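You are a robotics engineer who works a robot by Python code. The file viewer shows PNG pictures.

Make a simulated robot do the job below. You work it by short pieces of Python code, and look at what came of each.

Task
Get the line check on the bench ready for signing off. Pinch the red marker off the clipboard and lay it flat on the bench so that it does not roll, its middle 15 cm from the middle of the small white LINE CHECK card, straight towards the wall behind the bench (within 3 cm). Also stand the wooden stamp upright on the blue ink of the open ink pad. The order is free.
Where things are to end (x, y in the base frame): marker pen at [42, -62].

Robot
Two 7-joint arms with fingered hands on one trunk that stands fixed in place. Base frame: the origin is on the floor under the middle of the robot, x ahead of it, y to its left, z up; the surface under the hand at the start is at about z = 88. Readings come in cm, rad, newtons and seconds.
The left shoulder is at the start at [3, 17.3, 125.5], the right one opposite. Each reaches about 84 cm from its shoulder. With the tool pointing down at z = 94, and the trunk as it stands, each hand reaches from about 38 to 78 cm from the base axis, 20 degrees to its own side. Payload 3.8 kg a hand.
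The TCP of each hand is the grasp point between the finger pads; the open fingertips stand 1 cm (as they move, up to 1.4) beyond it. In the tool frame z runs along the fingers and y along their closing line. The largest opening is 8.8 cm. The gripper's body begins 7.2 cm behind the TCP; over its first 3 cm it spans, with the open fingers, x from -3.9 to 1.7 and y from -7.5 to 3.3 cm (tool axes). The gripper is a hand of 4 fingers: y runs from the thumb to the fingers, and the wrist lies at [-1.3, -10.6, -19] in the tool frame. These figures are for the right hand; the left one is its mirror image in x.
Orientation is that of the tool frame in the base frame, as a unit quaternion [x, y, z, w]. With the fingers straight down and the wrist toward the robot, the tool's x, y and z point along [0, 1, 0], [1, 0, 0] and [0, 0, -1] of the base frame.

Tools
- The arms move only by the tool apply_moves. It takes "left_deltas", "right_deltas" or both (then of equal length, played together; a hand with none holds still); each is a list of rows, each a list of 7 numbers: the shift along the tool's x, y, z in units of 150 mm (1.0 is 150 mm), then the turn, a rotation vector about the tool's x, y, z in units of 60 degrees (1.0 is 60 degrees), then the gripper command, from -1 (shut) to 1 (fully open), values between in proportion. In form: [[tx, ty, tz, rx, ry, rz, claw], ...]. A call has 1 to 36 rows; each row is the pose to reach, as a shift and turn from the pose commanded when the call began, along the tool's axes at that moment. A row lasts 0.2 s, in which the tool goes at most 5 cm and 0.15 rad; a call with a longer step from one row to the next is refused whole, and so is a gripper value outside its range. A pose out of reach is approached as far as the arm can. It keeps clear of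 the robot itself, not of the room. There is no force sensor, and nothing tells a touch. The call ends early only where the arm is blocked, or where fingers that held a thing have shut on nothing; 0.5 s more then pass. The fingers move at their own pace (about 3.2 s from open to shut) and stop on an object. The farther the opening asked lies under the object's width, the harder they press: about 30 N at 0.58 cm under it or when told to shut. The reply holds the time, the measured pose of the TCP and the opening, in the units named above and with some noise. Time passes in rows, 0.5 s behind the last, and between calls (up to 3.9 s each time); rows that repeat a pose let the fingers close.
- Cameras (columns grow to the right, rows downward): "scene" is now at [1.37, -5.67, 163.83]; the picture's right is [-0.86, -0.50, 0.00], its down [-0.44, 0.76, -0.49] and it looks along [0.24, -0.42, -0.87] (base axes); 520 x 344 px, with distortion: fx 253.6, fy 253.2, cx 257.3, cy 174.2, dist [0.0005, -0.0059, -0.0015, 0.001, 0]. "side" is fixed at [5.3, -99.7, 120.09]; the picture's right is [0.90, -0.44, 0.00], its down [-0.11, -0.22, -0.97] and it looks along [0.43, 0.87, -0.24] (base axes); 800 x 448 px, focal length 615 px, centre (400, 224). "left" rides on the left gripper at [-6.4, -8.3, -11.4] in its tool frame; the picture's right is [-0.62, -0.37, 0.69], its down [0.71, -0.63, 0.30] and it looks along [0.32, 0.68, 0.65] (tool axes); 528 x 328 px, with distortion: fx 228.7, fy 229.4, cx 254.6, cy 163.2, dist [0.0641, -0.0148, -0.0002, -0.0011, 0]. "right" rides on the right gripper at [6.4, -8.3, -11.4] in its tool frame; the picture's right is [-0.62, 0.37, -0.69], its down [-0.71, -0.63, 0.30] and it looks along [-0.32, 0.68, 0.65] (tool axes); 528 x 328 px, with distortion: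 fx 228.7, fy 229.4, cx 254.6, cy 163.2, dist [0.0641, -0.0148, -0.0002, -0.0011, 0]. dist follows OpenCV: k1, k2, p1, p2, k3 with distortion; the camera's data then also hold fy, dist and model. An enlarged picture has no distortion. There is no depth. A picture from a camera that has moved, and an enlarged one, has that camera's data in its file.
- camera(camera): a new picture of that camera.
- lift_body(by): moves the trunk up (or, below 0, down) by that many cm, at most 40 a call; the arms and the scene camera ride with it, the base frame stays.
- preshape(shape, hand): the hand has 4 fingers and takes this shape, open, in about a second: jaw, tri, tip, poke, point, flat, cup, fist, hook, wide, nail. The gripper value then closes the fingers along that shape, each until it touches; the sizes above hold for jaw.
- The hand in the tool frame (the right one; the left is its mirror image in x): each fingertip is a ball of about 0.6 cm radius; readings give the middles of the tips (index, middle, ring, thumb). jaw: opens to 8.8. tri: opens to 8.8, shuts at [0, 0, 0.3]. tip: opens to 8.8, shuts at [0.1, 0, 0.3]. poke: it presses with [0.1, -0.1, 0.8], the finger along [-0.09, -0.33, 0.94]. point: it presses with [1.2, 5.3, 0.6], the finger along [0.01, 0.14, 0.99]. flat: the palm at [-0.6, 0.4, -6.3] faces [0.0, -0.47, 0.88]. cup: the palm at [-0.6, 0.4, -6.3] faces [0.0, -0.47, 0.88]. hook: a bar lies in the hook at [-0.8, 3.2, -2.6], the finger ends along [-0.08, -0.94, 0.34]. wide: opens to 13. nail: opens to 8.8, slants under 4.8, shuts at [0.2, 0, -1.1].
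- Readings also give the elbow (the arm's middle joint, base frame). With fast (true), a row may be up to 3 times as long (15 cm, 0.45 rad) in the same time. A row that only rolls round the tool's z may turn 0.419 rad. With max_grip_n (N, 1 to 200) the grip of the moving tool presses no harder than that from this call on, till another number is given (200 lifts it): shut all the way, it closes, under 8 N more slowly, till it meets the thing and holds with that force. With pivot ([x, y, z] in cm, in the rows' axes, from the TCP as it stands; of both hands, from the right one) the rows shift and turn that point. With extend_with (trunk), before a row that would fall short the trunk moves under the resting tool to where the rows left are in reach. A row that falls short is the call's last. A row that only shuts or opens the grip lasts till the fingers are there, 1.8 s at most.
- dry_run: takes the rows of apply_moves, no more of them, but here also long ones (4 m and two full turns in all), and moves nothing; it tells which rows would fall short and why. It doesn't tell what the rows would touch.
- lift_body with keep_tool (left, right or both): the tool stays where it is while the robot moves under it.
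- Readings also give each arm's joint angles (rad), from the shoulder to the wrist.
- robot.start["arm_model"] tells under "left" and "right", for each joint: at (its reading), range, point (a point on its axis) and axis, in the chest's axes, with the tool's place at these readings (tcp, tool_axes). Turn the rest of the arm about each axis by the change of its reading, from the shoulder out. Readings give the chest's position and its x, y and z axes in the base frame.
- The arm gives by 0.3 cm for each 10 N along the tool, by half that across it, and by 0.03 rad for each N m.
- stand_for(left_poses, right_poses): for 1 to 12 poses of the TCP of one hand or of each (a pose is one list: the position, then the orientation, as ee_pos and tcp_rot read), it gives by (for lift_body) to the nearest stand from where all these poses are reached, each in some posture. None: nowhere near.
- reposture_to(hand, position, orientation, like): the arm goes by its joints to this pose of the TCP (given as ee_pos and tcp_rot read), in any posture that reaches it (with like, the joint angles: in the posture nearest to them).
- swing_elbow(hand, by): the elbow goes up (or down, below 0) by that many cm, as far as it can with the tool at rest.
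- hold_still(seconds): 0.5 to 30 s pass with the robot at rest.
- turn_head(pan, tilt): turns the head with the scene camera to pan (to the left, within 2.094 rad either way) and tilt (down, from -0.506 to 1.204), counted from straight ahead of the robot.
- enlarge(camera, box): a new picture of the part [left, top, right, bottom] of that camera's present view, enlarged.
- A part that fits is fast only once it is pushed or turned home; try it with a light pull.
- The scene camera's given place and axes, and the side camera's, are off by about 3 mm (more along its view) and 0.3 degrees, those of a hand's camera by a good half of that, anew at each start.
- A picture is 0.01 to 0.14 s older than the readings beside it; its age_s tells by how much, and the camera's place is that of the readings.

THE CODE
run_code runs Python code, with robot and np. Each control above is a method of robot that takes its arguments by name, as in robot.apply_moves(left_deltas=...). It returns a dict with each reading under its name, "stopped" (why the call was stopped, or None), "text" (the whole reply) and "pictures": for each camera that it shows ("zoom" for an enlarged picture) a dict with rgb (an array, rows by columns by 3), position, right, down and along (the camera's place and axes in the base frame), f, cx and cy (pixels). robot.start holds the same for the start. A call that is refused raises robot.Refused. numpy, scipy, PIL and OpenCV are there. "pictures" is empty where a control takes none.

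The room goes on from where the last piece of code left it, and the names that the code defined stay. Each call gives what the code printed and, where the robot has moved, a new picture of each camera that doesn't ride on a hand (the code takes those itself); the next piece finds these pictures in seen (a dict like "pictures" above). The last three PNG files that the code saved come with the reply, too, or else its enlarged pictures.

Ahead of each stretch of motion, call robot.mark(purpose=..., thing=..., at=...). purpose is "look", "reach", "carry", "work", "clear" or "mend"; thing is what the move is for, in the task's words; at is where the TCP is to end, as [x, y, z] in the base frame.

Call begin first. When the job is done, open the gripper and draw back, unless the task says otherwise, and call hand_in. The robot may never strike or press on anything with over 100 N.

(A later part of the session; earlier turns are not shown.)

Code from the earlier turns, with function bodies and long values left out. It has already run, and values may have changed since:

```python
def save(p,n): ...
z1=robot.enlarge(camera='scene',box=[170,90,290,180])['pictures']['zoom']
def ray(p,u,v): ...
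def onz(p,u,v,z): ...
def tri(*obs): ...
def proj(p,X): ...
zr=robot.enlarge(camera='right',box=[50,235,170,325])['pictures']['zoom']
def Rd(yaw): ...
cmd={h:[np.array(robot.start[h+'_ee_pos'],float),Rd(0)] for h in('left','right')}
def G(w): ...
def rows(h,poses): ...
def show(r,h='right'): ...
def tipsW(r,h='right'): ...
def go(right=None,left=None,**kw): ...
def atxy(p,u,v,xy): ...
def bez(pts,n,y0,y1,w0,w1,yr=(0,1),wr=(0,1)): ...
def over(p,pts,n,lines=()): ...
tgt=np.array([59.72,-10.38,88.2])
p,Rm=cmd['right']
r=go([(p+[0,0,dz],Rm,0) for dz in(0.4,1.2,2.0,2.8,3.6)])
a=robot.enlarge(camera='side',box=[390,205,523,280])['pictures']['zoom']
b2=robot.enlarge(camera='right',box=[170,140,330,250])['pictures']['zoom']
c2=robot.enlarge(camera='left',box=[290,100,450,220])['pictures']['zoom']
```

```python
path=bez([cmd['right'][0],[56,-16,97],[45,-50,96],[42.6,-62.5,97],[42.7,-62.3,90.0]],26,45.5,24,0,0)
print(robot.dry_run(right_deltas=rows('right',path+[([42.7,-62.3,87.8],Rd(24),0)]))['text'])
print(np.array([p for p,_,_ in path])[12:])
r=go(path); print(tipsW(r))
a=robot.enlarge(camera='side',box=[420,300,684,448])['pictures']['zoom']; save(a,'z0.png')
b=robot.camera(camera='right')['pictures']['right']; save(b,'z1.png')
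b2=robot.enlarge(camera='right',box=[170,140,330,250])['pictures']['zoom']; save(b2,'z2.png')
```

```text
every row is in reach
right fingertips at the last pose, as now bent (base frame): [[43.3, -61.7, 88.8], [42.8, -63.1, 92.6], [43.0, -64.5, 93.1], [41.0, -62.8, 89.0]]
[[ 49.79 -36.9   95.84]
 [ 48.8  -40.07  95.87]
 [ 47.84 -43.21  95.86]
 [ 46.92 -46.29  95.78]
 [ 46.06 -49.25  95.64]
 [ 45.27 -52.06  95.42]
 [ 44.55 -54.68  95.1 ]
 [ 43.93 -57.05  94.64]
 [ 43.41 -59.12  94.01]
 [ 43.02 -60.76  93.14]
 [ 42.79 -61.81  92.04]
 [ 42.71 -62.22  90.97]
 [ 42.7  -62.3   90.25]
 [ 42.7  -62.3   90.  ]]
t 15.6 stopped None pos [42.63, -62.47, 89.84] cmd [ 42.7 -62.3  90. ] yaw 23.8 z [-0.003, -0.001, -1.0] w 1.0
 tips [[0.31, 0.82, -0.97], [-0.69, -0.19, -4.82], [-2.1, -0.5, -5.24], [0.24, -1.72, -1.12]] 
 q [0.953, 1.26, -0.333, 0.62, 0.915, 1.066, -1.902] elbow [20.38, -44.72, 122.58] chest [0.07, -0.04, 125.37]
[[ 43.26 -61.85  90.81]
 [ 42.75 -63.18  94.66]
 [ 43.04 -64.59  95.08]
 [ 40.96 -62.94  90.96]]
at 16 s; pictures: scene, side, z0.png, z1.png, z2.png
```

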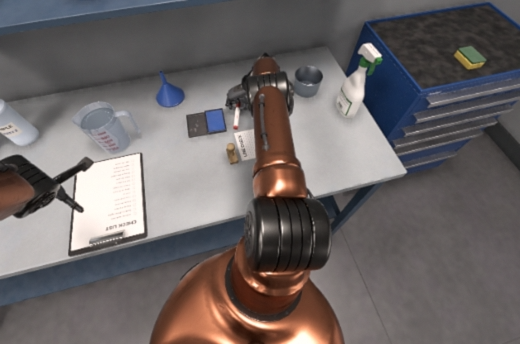

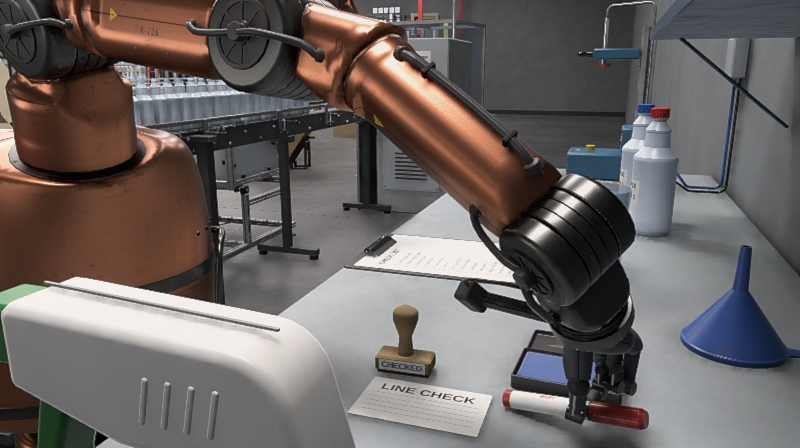

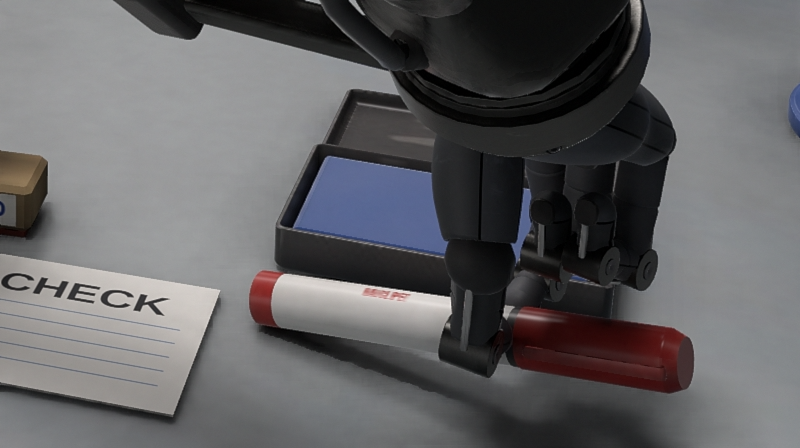

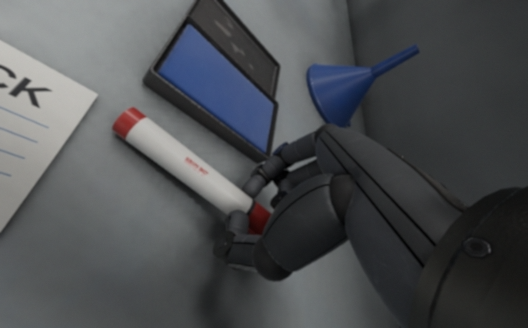

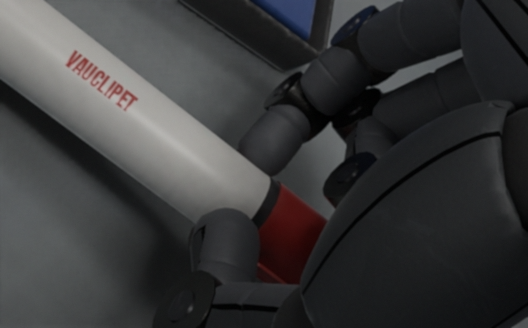

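```python
print('tail',tri((a,261,298),(b,122,121)))
print('band',tri((a,513,336),(b2,258,198)))
print('text',tri((a,386,294),(b2,101,82)))
T=tri((a,261,298),(b,122,121))[0];B=tri((a,513,336),(b2,258,198))[0]
d=(B-T)/np.linalg.norm(B-T);print(d,np.degrees(np.arcsin(d[2])),T+6.75*d,proj(a,T+13.5*d))
print('card corner',tri((a,220,290),(b,98,95)),'pad corner',tri((a,276,264),(b,143,82)))
print('ink',tri((a,294,228),(b,159,68)),tri((a,326,156),(b,191,24)))
```

```text
tail (array([ 38.76, -55.04,  88.46]), [0.25, 0.25])
band (array([ 42.77, -62.55,  90.15]), [0.06, 0.06])
text (array([ 40.68, -58.96,  90.07]), [0.19, 0.19])
[ 0.46 -0.86  0.19] 11.229109036093233 [ 41.88 -60.88  89.78] [681.84 357.02]
card corner (array([ 38.43, -53.22,  87.94]), [0.23, 0.23]) pad corner (array([ 41.54, -52.22,  87.6 ]), [0.19, 0.19])
ink (array([ 42.65, -51.67,  88.42]), [0.22, 0.22]) (array([ 47.39, -47.58,  88.43]), [0.06, 0.06])
at 16 s; pictures: none, as the robot has not moved
```

```python
r=go(bez([cmd['right'][0],[43.0,-63.0,88.1]],6,24,24,0,0)); print(tipsW(r))
a=robot.enlarge(camera='side',box=[420,300,684,448])['pictures']['zoom']; save(a,'z0.png')
b=robot.camera(camera='right')['pictures']['right']; save(b,'z1.png')
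b2=robot.enlarge(camera='right',box=[170,140,330,250])['pictures']['zoom']; save(b2,'z2.png')
```

```text
t 17.2 stopped None pos [42.89, -63.1, 88.22] cmd [ 43.  -63.   88.1] yaw 23.8 z [-0.001, -0.002, -1.0] w 1.07
 tips [[0.29, 0.7, -0.96], [-0.69, -0.19, -4.82], [-2.13, -0.37, -5.4], [0.21, -1.9, -1.1]] 
 q [1.002, 1.436, -0.394, 0.291, 0.935, 1.164, -1.785] elbow [19.17, -43.9, 117.06] chest [0.02, -0.06, 125.62]
[[ 43.41 -62.55  89.18]
 [ 43.   -63.8   93.04]
 [ 43.42 -65.19  93.62]
 [ 41.07 -63.67  89.32]]
at 17 s; pictures: scene, side, z0.png, z1.png, z2.png
```

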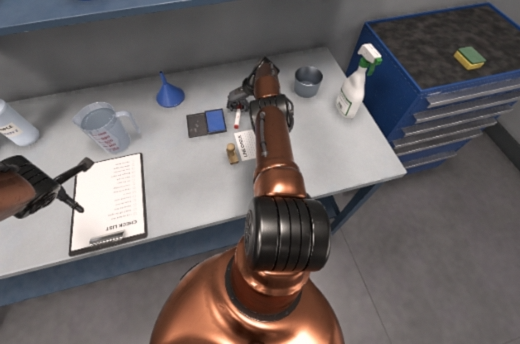

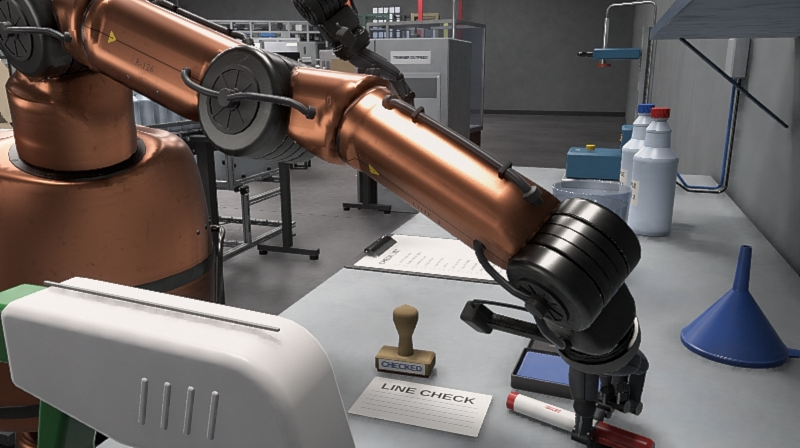

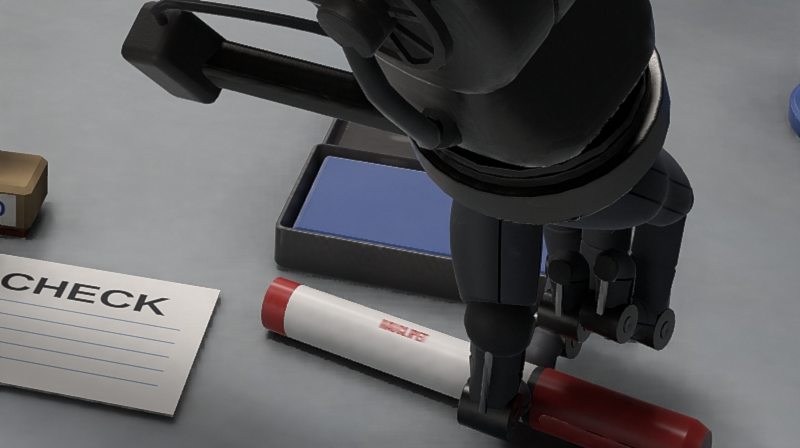

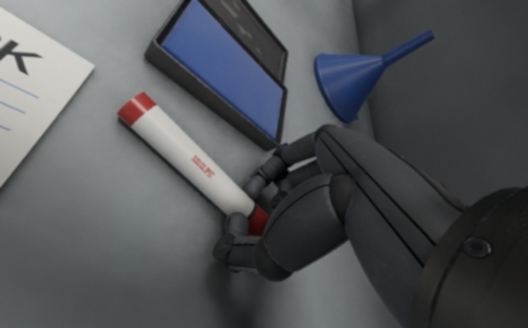

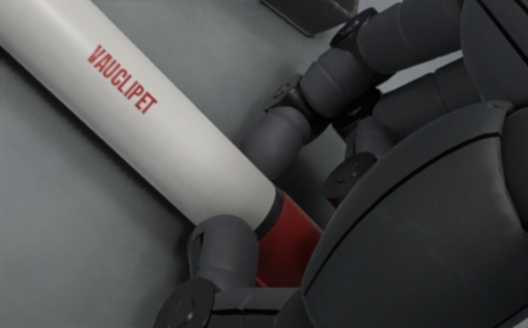

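```python
T=tri((a,274,303),(b,131,104))[0];B=tri((a,530,392),(b2,263,206))[0]
d=(B-T)/np.linalg.norm(B-T);print(T,B,np.degrees(np.arcsin(d[2])),T+6.75*d)
assert abs(d[2])<0.06
robot.mark(purpose='clear',thing='red marker',at=[40.5,-58,99])
p,Rm=cmd['right']
path=[(p,Rm,1.8),(p+[0,0,0.1],Rm,2.4),(p+[0,0,0.2],Rm,3.0),(p+[0,0,0.3],Rm,3.6),(p+[0,0,0.4],Rm,3.8),(p+[0,0,0.6],Rm,3.8)]
path+=bez([p+[0,0,0.6],p+[0,0,7],[40.5,-58,99]],10,24,15,3.8,6,yr=(0.3,1),wr=(0.4,1))
r=go(path)
a=robot.enlarge(camera='side',box=[420,300,684,448])['pictures']['zoom']; save(a,'z0.png')
b=robot.camera(camera='right')['pictures']['right']; save(b,'z1.png')
a_rel=a
```

```text
[ 39.   -55.41  88.4 ] [ 42.83 -63.34  88.7 ] 1.9508230124729313 [ 41.94 -61.49  88.63]
t 21.3 stopped None pos [40.48, -58.05, 99.04] cmd [ 40.5 -58.   99. ] yaw 15.1 z [0.004, -0.001, -1.0] w 6.0
 tips [[-0.01, 3.59, -0.25], [-0.71, -0.3, -3.95], [-2.14, -0.53, -4.69], [-0.04, -3.66, -0.42]] 
 q [0.82, 0.794, -0.325, 1.346, 1.023, 0.805, -2.039] elbow [20.06, -42.27, 137.67] chest [0.03, -0.1, 125.61]
at 21 s; pictures: scene, side, z0.png, z1.png
```

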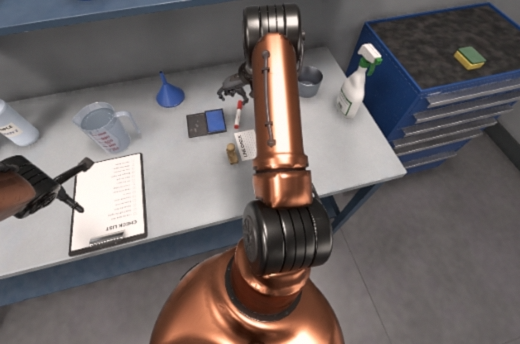

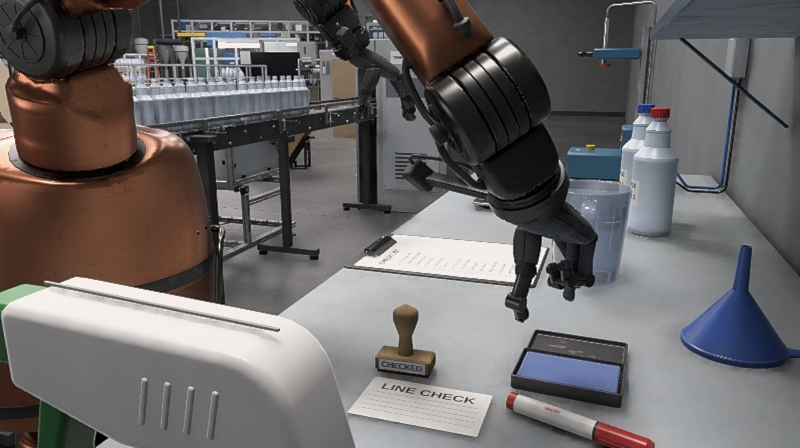

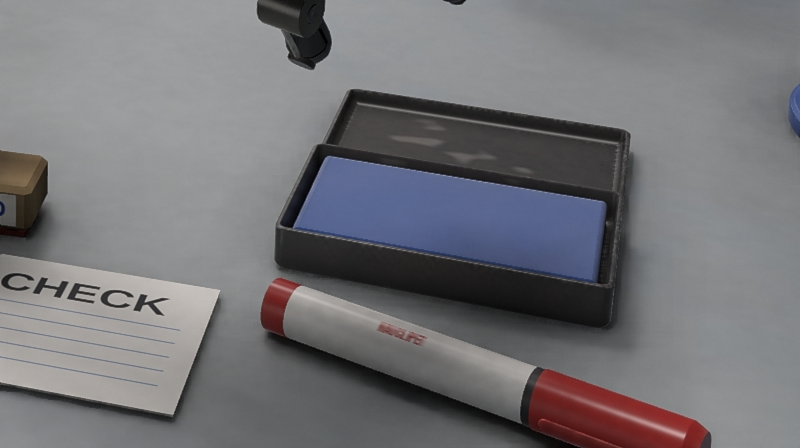

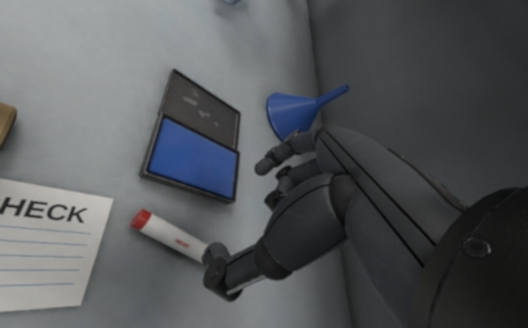

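```python
bi=robot.enlarge(camera='right',box=[120,105,270,210])['pictures']['zoom']; save(bi,'z2.png')
robot.mark(purpose='reach',thing='wooden stamp',at=[33.2,-43.8,94.2])
r=robot.preshape(shape='tri',hand='right'); show(r)
path=bez([cmd['right'][0],[36,-49,101],[33.2,-43.8,98.5]],11,15,-30,8.8,5.2)
print(robot.dry_run(right_deltas=rows('right',path+[([33.2,-43.8,94],Rd(-30),5),([47.9,-54.2,98],Rd(-35),5),([47.9,-54.2,95],Rd(-35),5)]))['text'])
r=go(path); print(tipsW(r))
a=robot.enlarge(camera='side',box=[300,255,520,385])['pictures']['zoom']; over(a,tipsW(r),'z0.png')
b2=robot.enlarge(camera='right',box=[170,130,390,280])['pictures']['zoom']; over(b2,tipsW(r),'z1.png',[([33.3,-43.9,89.6],[33.3,-43.9,95.3])])
```

```text
t 22.2 stopped None pos [40.47, -58.06, 99.02] cmd [ 40.5 -58.   99. ] yaw 15.1 z [0.003, 0.0, -1.0] w 8.0
 tips [[0.69, 5.03, 0.21], [-0.81, 4.48, 0.4], [-2.14, -0.53, -4.69], [0.1, -4.85, 0.21]] 
 q [0.82, 0.794, -0.326, 1.346, 1.023, 0.805, -2.039] elbow [20.06, -42.27, 137.67] chest [0.03, -0.09, 125.61]
every row is in reach
right fingertips at the last pose, as now bent (base frame): [[52.3, -56.5, 94.8], [51.2, -57.4, 94.7], [46.2, -55.6, 99.7], [43.8, -51.4, 94.9]]
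t 25.1 stopped None pos [33.19, -43.93, 98.42] cmd [ 33.2 -43.8  98.5] yaw -30.2 z [0.0, 0.0, -1.0] w 5.03
 tips [[0.65, 3.08, 0.36], [-0.81, 3.25, 0.26], [-2.14, -0.53, -4.69], [-0.05, -3.05, 0.35]] 
 q [0.3, 0.571, -0.646, 2.323, 2.698, 0.606, -2.939] elbow [21.51, -33.29, 146.99] chest [0.1, 0.1, 125.43]
[[ 36.18 -44.92  98.06]
 [ 35.59 -46.26  98.16]
 [ 31.66 -45.51 103.11]
 [ 30.53 -42.44  98.07]]
at 25 s; pictures: scene, side, z2.png, z0.png, z1.png
```

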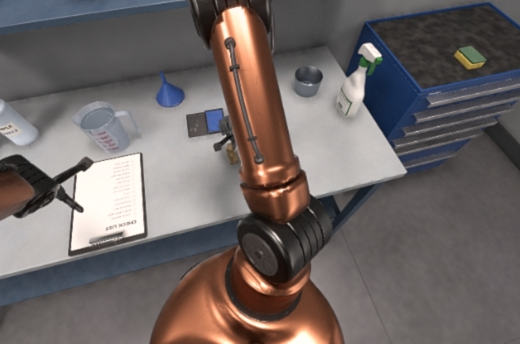

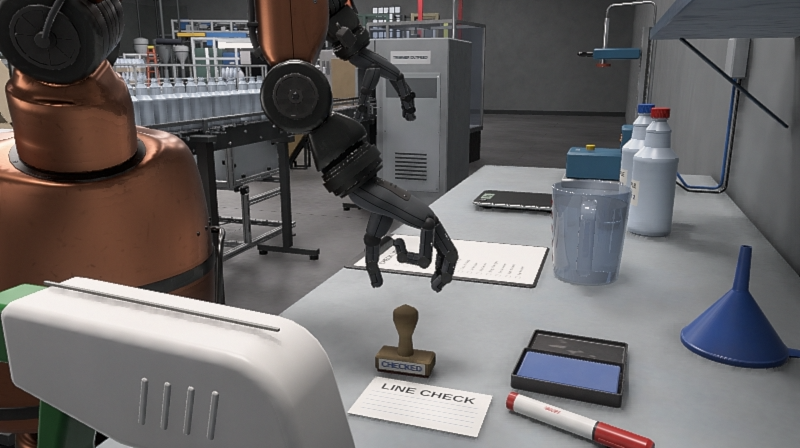

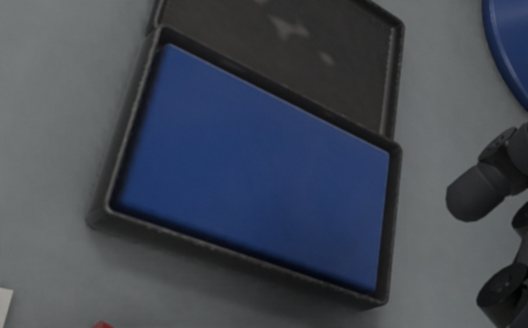

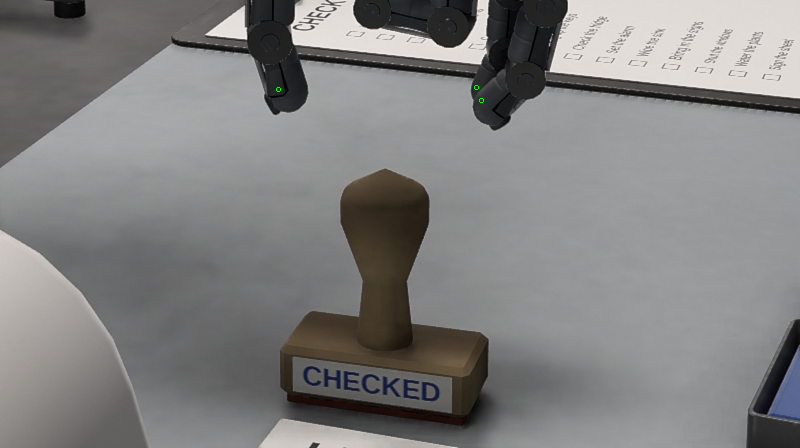

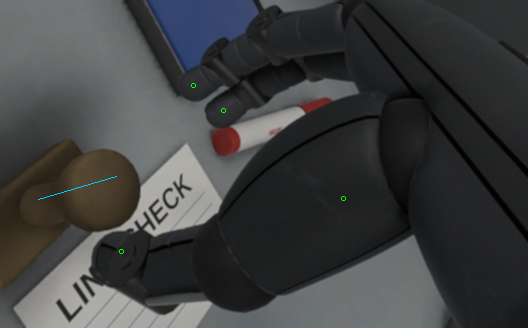

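```python
print(tri((b2,100,190),(a,378,207)),onz(b2,100,190,94.15),onz(b2,103,191,94.15),tri((b2,100,190),(zr,292,173)))
print('neck',onz(b2,42,205,89.6))
for pb,pa in [((165,44),(327,156)),((389,153),(606,202)),((118,197),(295,227)),((376,284),(597,279))]:
    print(tri((bi,*pb),(a_rel,*pa)),onz(bi,*pb,88.85))
print('rim',tri((bi,104,209),(a_rel,277,227)),tri((bi,386,302),(a_rel,613,289)))
print('card',tri((bi,12,290),(a_rel,220,290)),tri((b2,188,144),(a_rel,220,290)))
print('stamp bottom',onz(a,288,401,87.7),onz(a,462,425,87.7))
```

```text
(array([ 33.1 , -44.01,  94.23]), [0.11, 0.11]) [ 33.01 -44.01  94.15] [ 33.   -44.14  94.15] (array([ 33.02, -43.97,  94.21]), [0.02, 0.02])
neck [ 33.1 -44.1  89.6]
(array([ 46.48, -48.54,  88.97]), [0.21, 0.21]) [ 46.33 -48.46  88.85]
(array([ 53.15, -55.96,  89.01]), [0.12, 0.12]) [ 53.15 -55.94  88.85]
(array([ 42.03, -52.48,  88.97]), [0.24, 0.24]) [ 41.84 -52.38  88.85]
(array([ 48.71, -59.92,  89.08]), [0.14, 0.14]) [ 48.72 -59.92  88.85]
rim (array([ 41.25, -52.6 ,  89.25]), [0.17, 0.17]) (array([ 48.6 , -60.71,  89.15]), [0.14, 0.14])
card (array([ 38.4 , -53.35,  87.97]), [0.2, 0.2]) (array([ 38.34, -53.57,  88.06]), [0.14, 0.14])
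stamp bottom [ 30.51 -42.97  87.7 ] [ 34.76 -46.82  87.7 ]
at 25 s; pictures: none, as the robot has not moved
```

```python
tg=np.array([33.07,-43.87,94.45])
path=bez([cmd['right'][0],tg],6,-30,-30,5.2,4.2)
r=go(path+[(tg,Rd(-30),3.6),(tg,Rd(-30),0)],max_grip_n=8); print(tipsW(r)); r_grip=r
a=robot.enlarge(camera='side',box=[300,255,520,385])['pictures']['zoom']; save(a,'z0.png')
b2=robot.enlarge(camera='right',box=[120,120,340,270])['pictures']['zoom']; save(b2,'z1.png')
```

```text
t 28.5 stopped None pos [32.99, -43.84, 94.44] cmd [ 33.07 -43.87  94.45] yaw -30.0 z [0.0, 0.0, -1.0] w 2.36
 tips [[0.75, 1.75, 0.27], [-0.69, 1.66, 0.32], [-2.12, -0.56, -5.05], [-0.02, -1.8, 0.27]] 
 q [0.23, 0.792, -0.773, 2.279, 2.648, 0.77, -2.766] elbow [26.42, -32.15, 142.36] chest [0.1, 0.09, 125.44]
[[ 34.88 -44.07  94.17]
 [ 34.08 -45.27  94.12]
 [ 31.45 -45.4   99.49]
 [ 31.42 -42.96  94.17]]
at 28 s; pictures: scene, side, z0.png, z1.png
```

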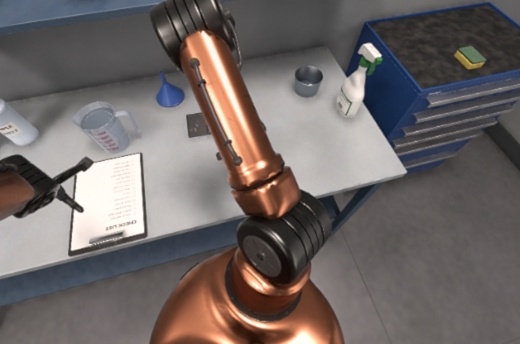

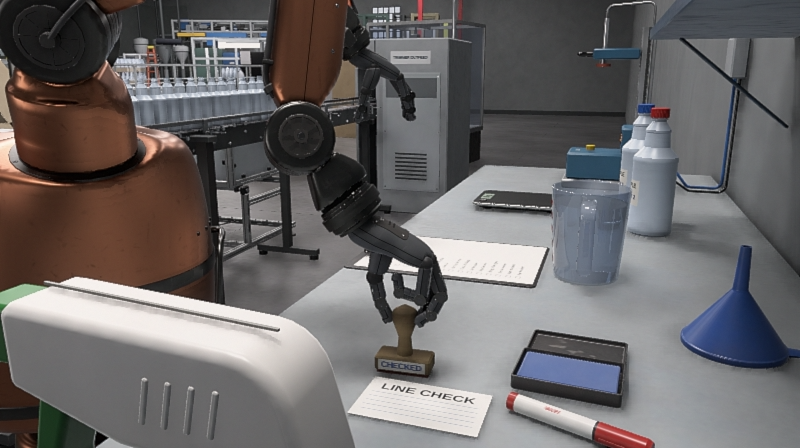

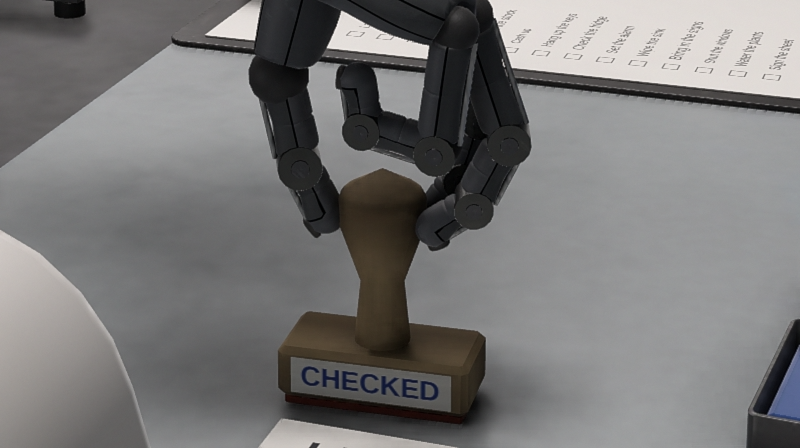

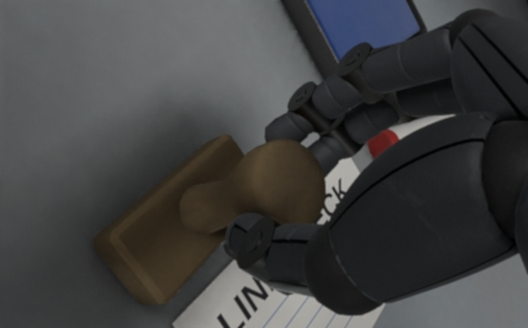

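```python
robot.mark(purpose='carry',thing='wooden stamp',at=[47.55,-54.1,95.55])
p=cmd['right'][0]
path=bez([p,p+[0,0,6],[47.55,-54.1,101],[47.55,-54.1,96.7]],16,-30,-35,0,0)
print(robot.dry_run(right_deltas=rows('right',path))['text'])
r=go(path); print(tipsW(r))
a=robot.enlarge(camera='side',box=[460,285,680,415])['pictures']['zoom']; save(a,'z0.png')
b2=robot.enlarge(camera='right',box=[120,120,340,270])['pictures']['zoom']; save(b2,'z1.png')
```

```text
every row is in reach
right fingertips at the last pose, as now bent (base frame): [[49.3, -54.5, 96.4], [48.5, -55.7, 96.4], [45.8, -55.5, 101.7], [46.0, -53.1, 96.5]]
t 32.2 stopped None pos [47.57, -54.16, 96.73] cmd [ 47.55 -54.1   96.7 ] yaw -35.0 z [0.004, 0.002, -1.0] w 2.31
 tips [[0.85, 1.64, 0.33], [-0.64, 1.59, 0.37], [-2.08, -0.38, -5.46], [-0.02, -1.8, 0.27]] 
 q [0.353, 0.866, -0.609, 1.599, 2.129, 0.246, -2.096] elbow [27.06, -34.16, 139.29] chest [0.06, -0.01, 125.46]
[[ 49.4  -54.4   96.41]
 [ 48.51 -55.6   96.36]
 [ 46.05 -55.66 102.18]
 [ 46.08 -53.14  96.46]]
at 32 s; pictures: scene, side, z0.png, z1.png
```

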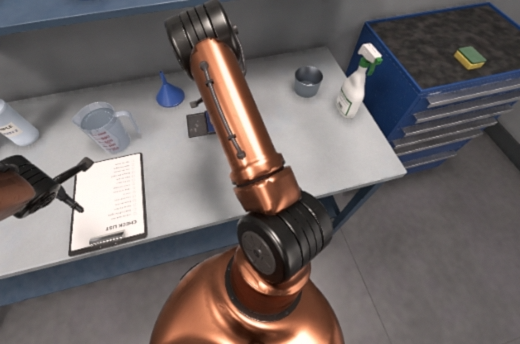

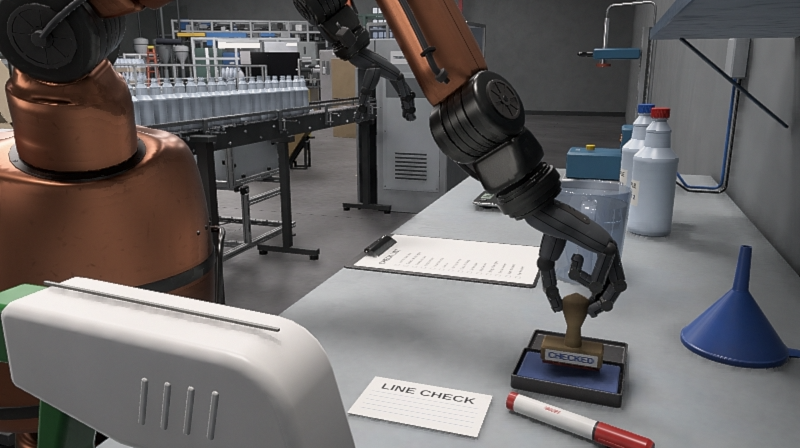

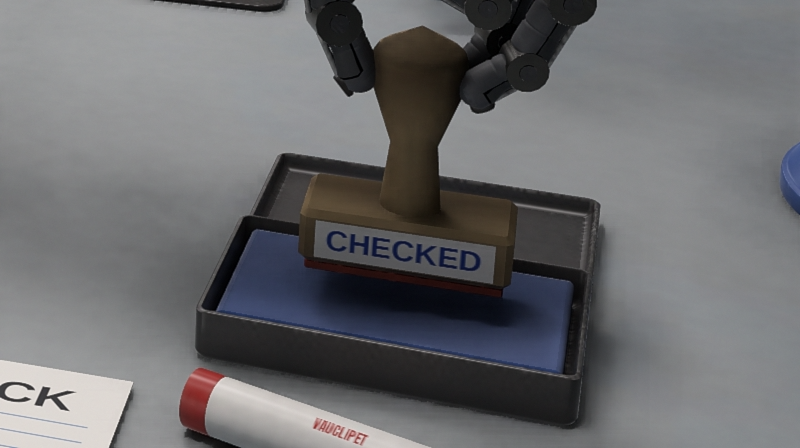

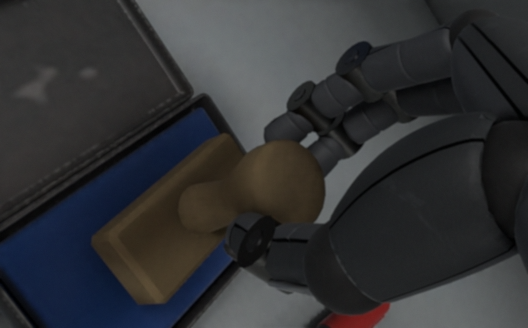

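```python
r=go(bez([cmd['right'][0],[47.55,-54.1,95.5]],5,-35,-35,0,0)); print(tipsW(r))
a=robot.enlarge(camera='side',box=[460,285,680,415])['pictures']['zoom']; save(a,'z0.png')
b2=robot.enlarge(camera='right',box=[120,120,340,270])['pictures']['zoom']; save(b2,'z1.png')
```

```text
t 33.5 stopped None pos [47.58, -54.06, 95.84] cmd [ 47.55 -54.1   95.5 ] yaw -34.8 z [0.004, 0.0, -1.0] w 2.38
 tips [[0.85, 1.64, 0.33], [-0.64, 1.59, 0.37], [-2.08, -0.38, -5.46], [-0.02, -1.8, 0.27]] 
 q [0.344, 0.902, -0.634, 1.588, 2.168, 0.274, -2.108] elbow [27.74, -34.1, 138.32] chest [0.03, 0.04, 125.46]
[[ 49.41 -54.3   95.52]
 [ 48.52 -55.49  95.47]
 [ 46.06 -55.55 101.29]
 [ 46.09 -53.05  95.56]]
at 34 s; pictures: scene, side, z0.png, z1.png
```

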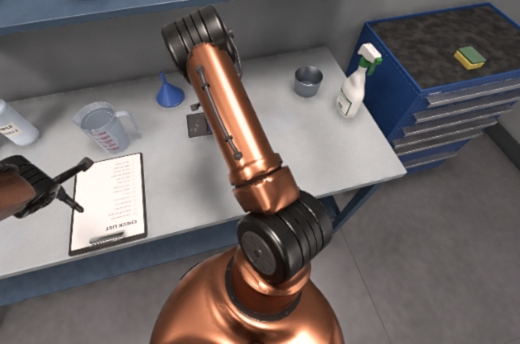

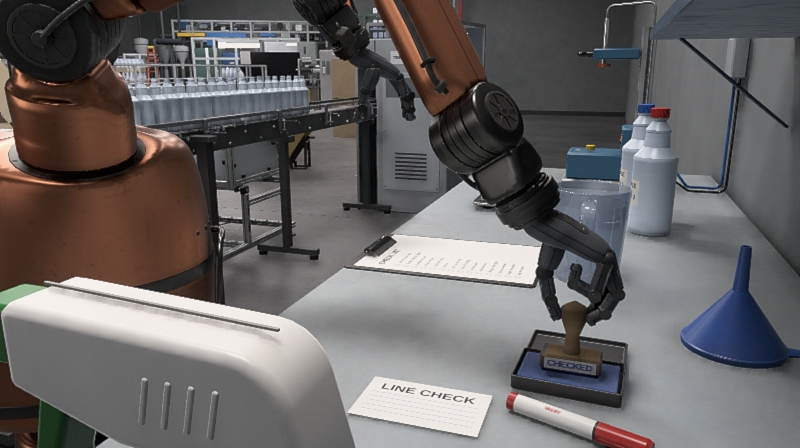

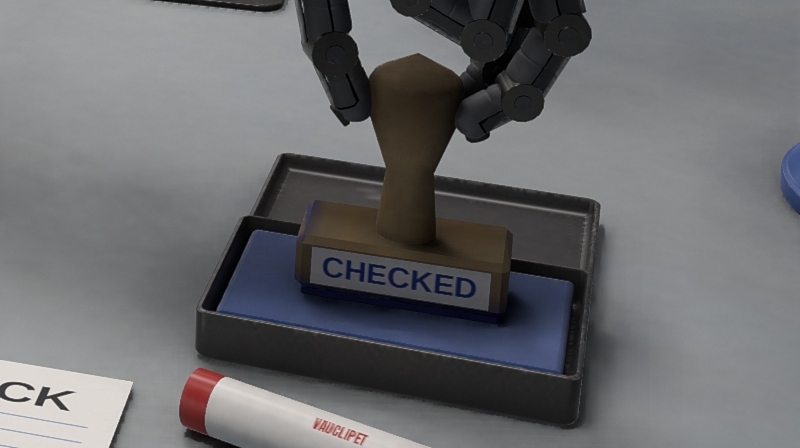

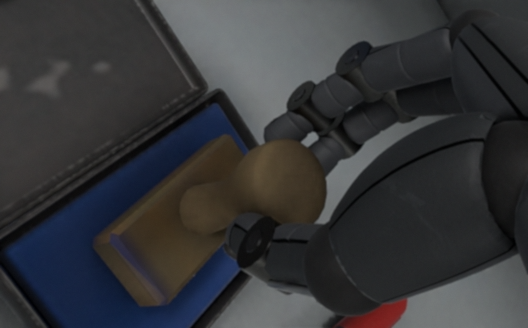

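```python
robot.mark(purpose='clear',thing='wooden stamp',at=[45,-41,111])
p,Rm=cmd['right']
path=[(p+[0,0,0.2],Rm,2.8),(p+[0,0,0.3],Rm,3.4),(p+[0,0,0.3],Rm,4.0),(p+[0,0,0.35],Rm,4.6),(p+[0,0,0.45],Rm,5.2),(p+[0,0,0.6],Rm,5.8)]
path+=bez([p+[0,0,0.6],p+[0,0,8],p+[0,0,13],[45,-41,111]],14,-35,-20,5.8,8.8,yr=(0.3,1),wr=(0,0.6))
print(robot.dry_run(right_deltas=rows('right',path))['text'])
r=go(path)
a=robot.enlarge(camera='side',box=[420,300,684,448])['pictures']['zoom']; save(a,'z0.png')
s2=robot.enlarge(camera='scene',box=[170,85,290,170])['pictures']['zoom']; save(s2,'z1.png')
b=robot.camera(camera='right')['pictures']['right']; save(b,'z2.png')
```

```text
every row is in reach
right fingertips at the last pose, as now bent (base frame): [[46.7, -40.8, 110.7], [46.2, -42.2, 110.7], [43.9, -42.9, 116.5], [43.3, -40.4, 110.8]]
t 38.6 stopped None pos [44.88, -41.16, 111.04] cmd [ 45. -41. 111.] yaw -20.0 z [-0.001, 0.002, -1.0] w 8.61
 tips [[0.72, 4.81, 0.24], [-0.79, 4.96, 0.47], [-2.1, -0.63, -4.7], [0.01, -4.95, 0.12]] 
 q [0.414, 0.298, -0.134, 2.047, 1.377, -0.082, -1.7] elbow [14.19, -33.11, 151.5] chest [0.05, -0.01, 125.45]
at 39 s; pictures: scene, side, z0.png, z1.png, z2.png
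```

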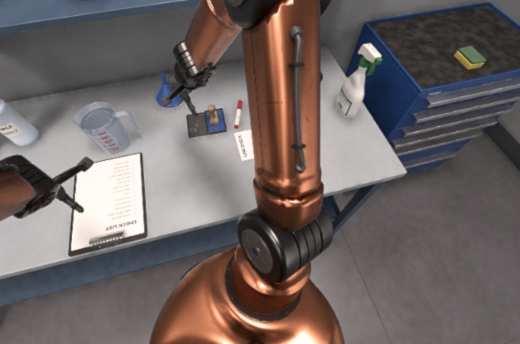

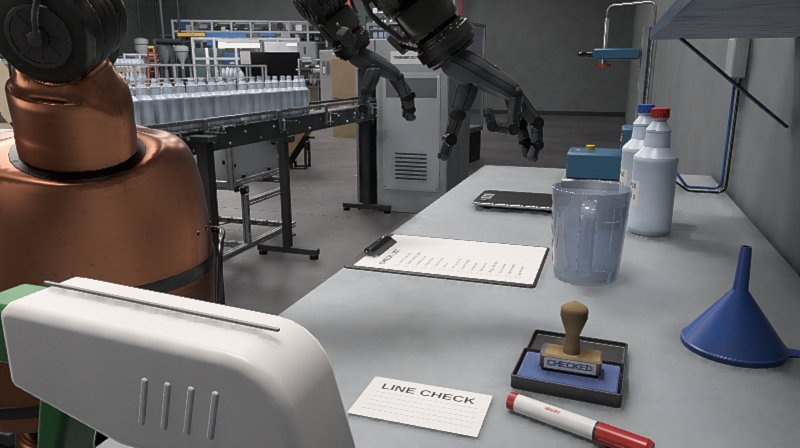

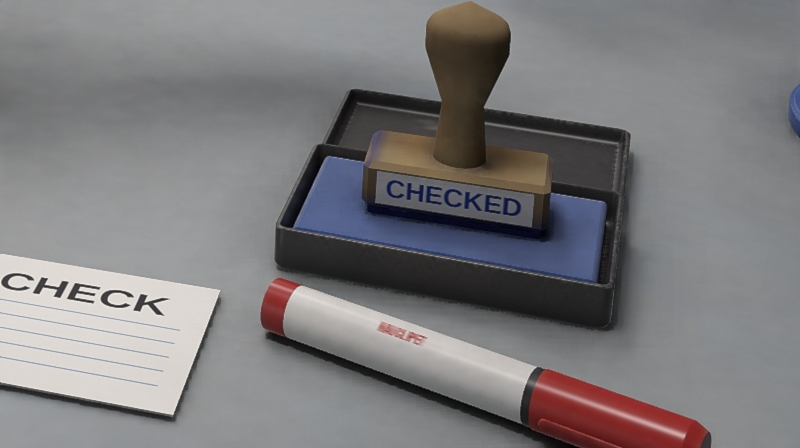

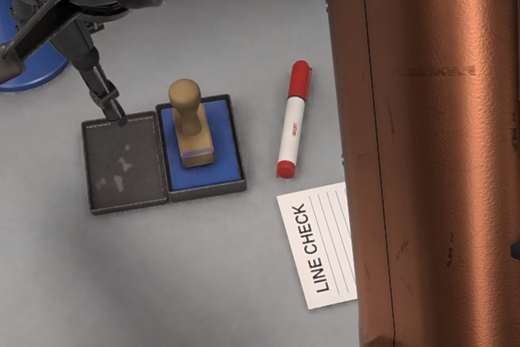

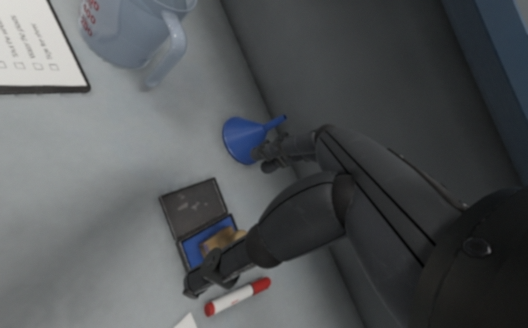

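```python
T=onz(s2,286,172,88.7);C=onz(s2,302,63,88.7);m=(T+C)/2
card=np.mean([onz(z1,*uv,87.95) for uv in[(277,166),(352,150),(386,254),(307,272)]],0)
print(T,C,m,card,'card corners now',onz(s2,277,196,87.95),onz(s2,308,309,87.95))
n=np.array([0.711,-0.703]);dd=(m-card)[:2];print('toward wall',dd@n,'sideways',dd@[0.703,0.711])
```

```text
[ 39.43 -55.69  88.7 ] [ 45.48 -68.19  88.7 ] [ 42.46 -61.94  88.7 ] [ 31.83 -51.54  87.95] card corners now [ 39.01 -53.37  87.95] [ 30.02 -44.32  87.95]
toward wall 14.865981555976964 sideways 0.08004390258841579
at 39 s; pictures: none, as the robot has not moved
```

Request:
hand_in()

```text
Handed in.
```

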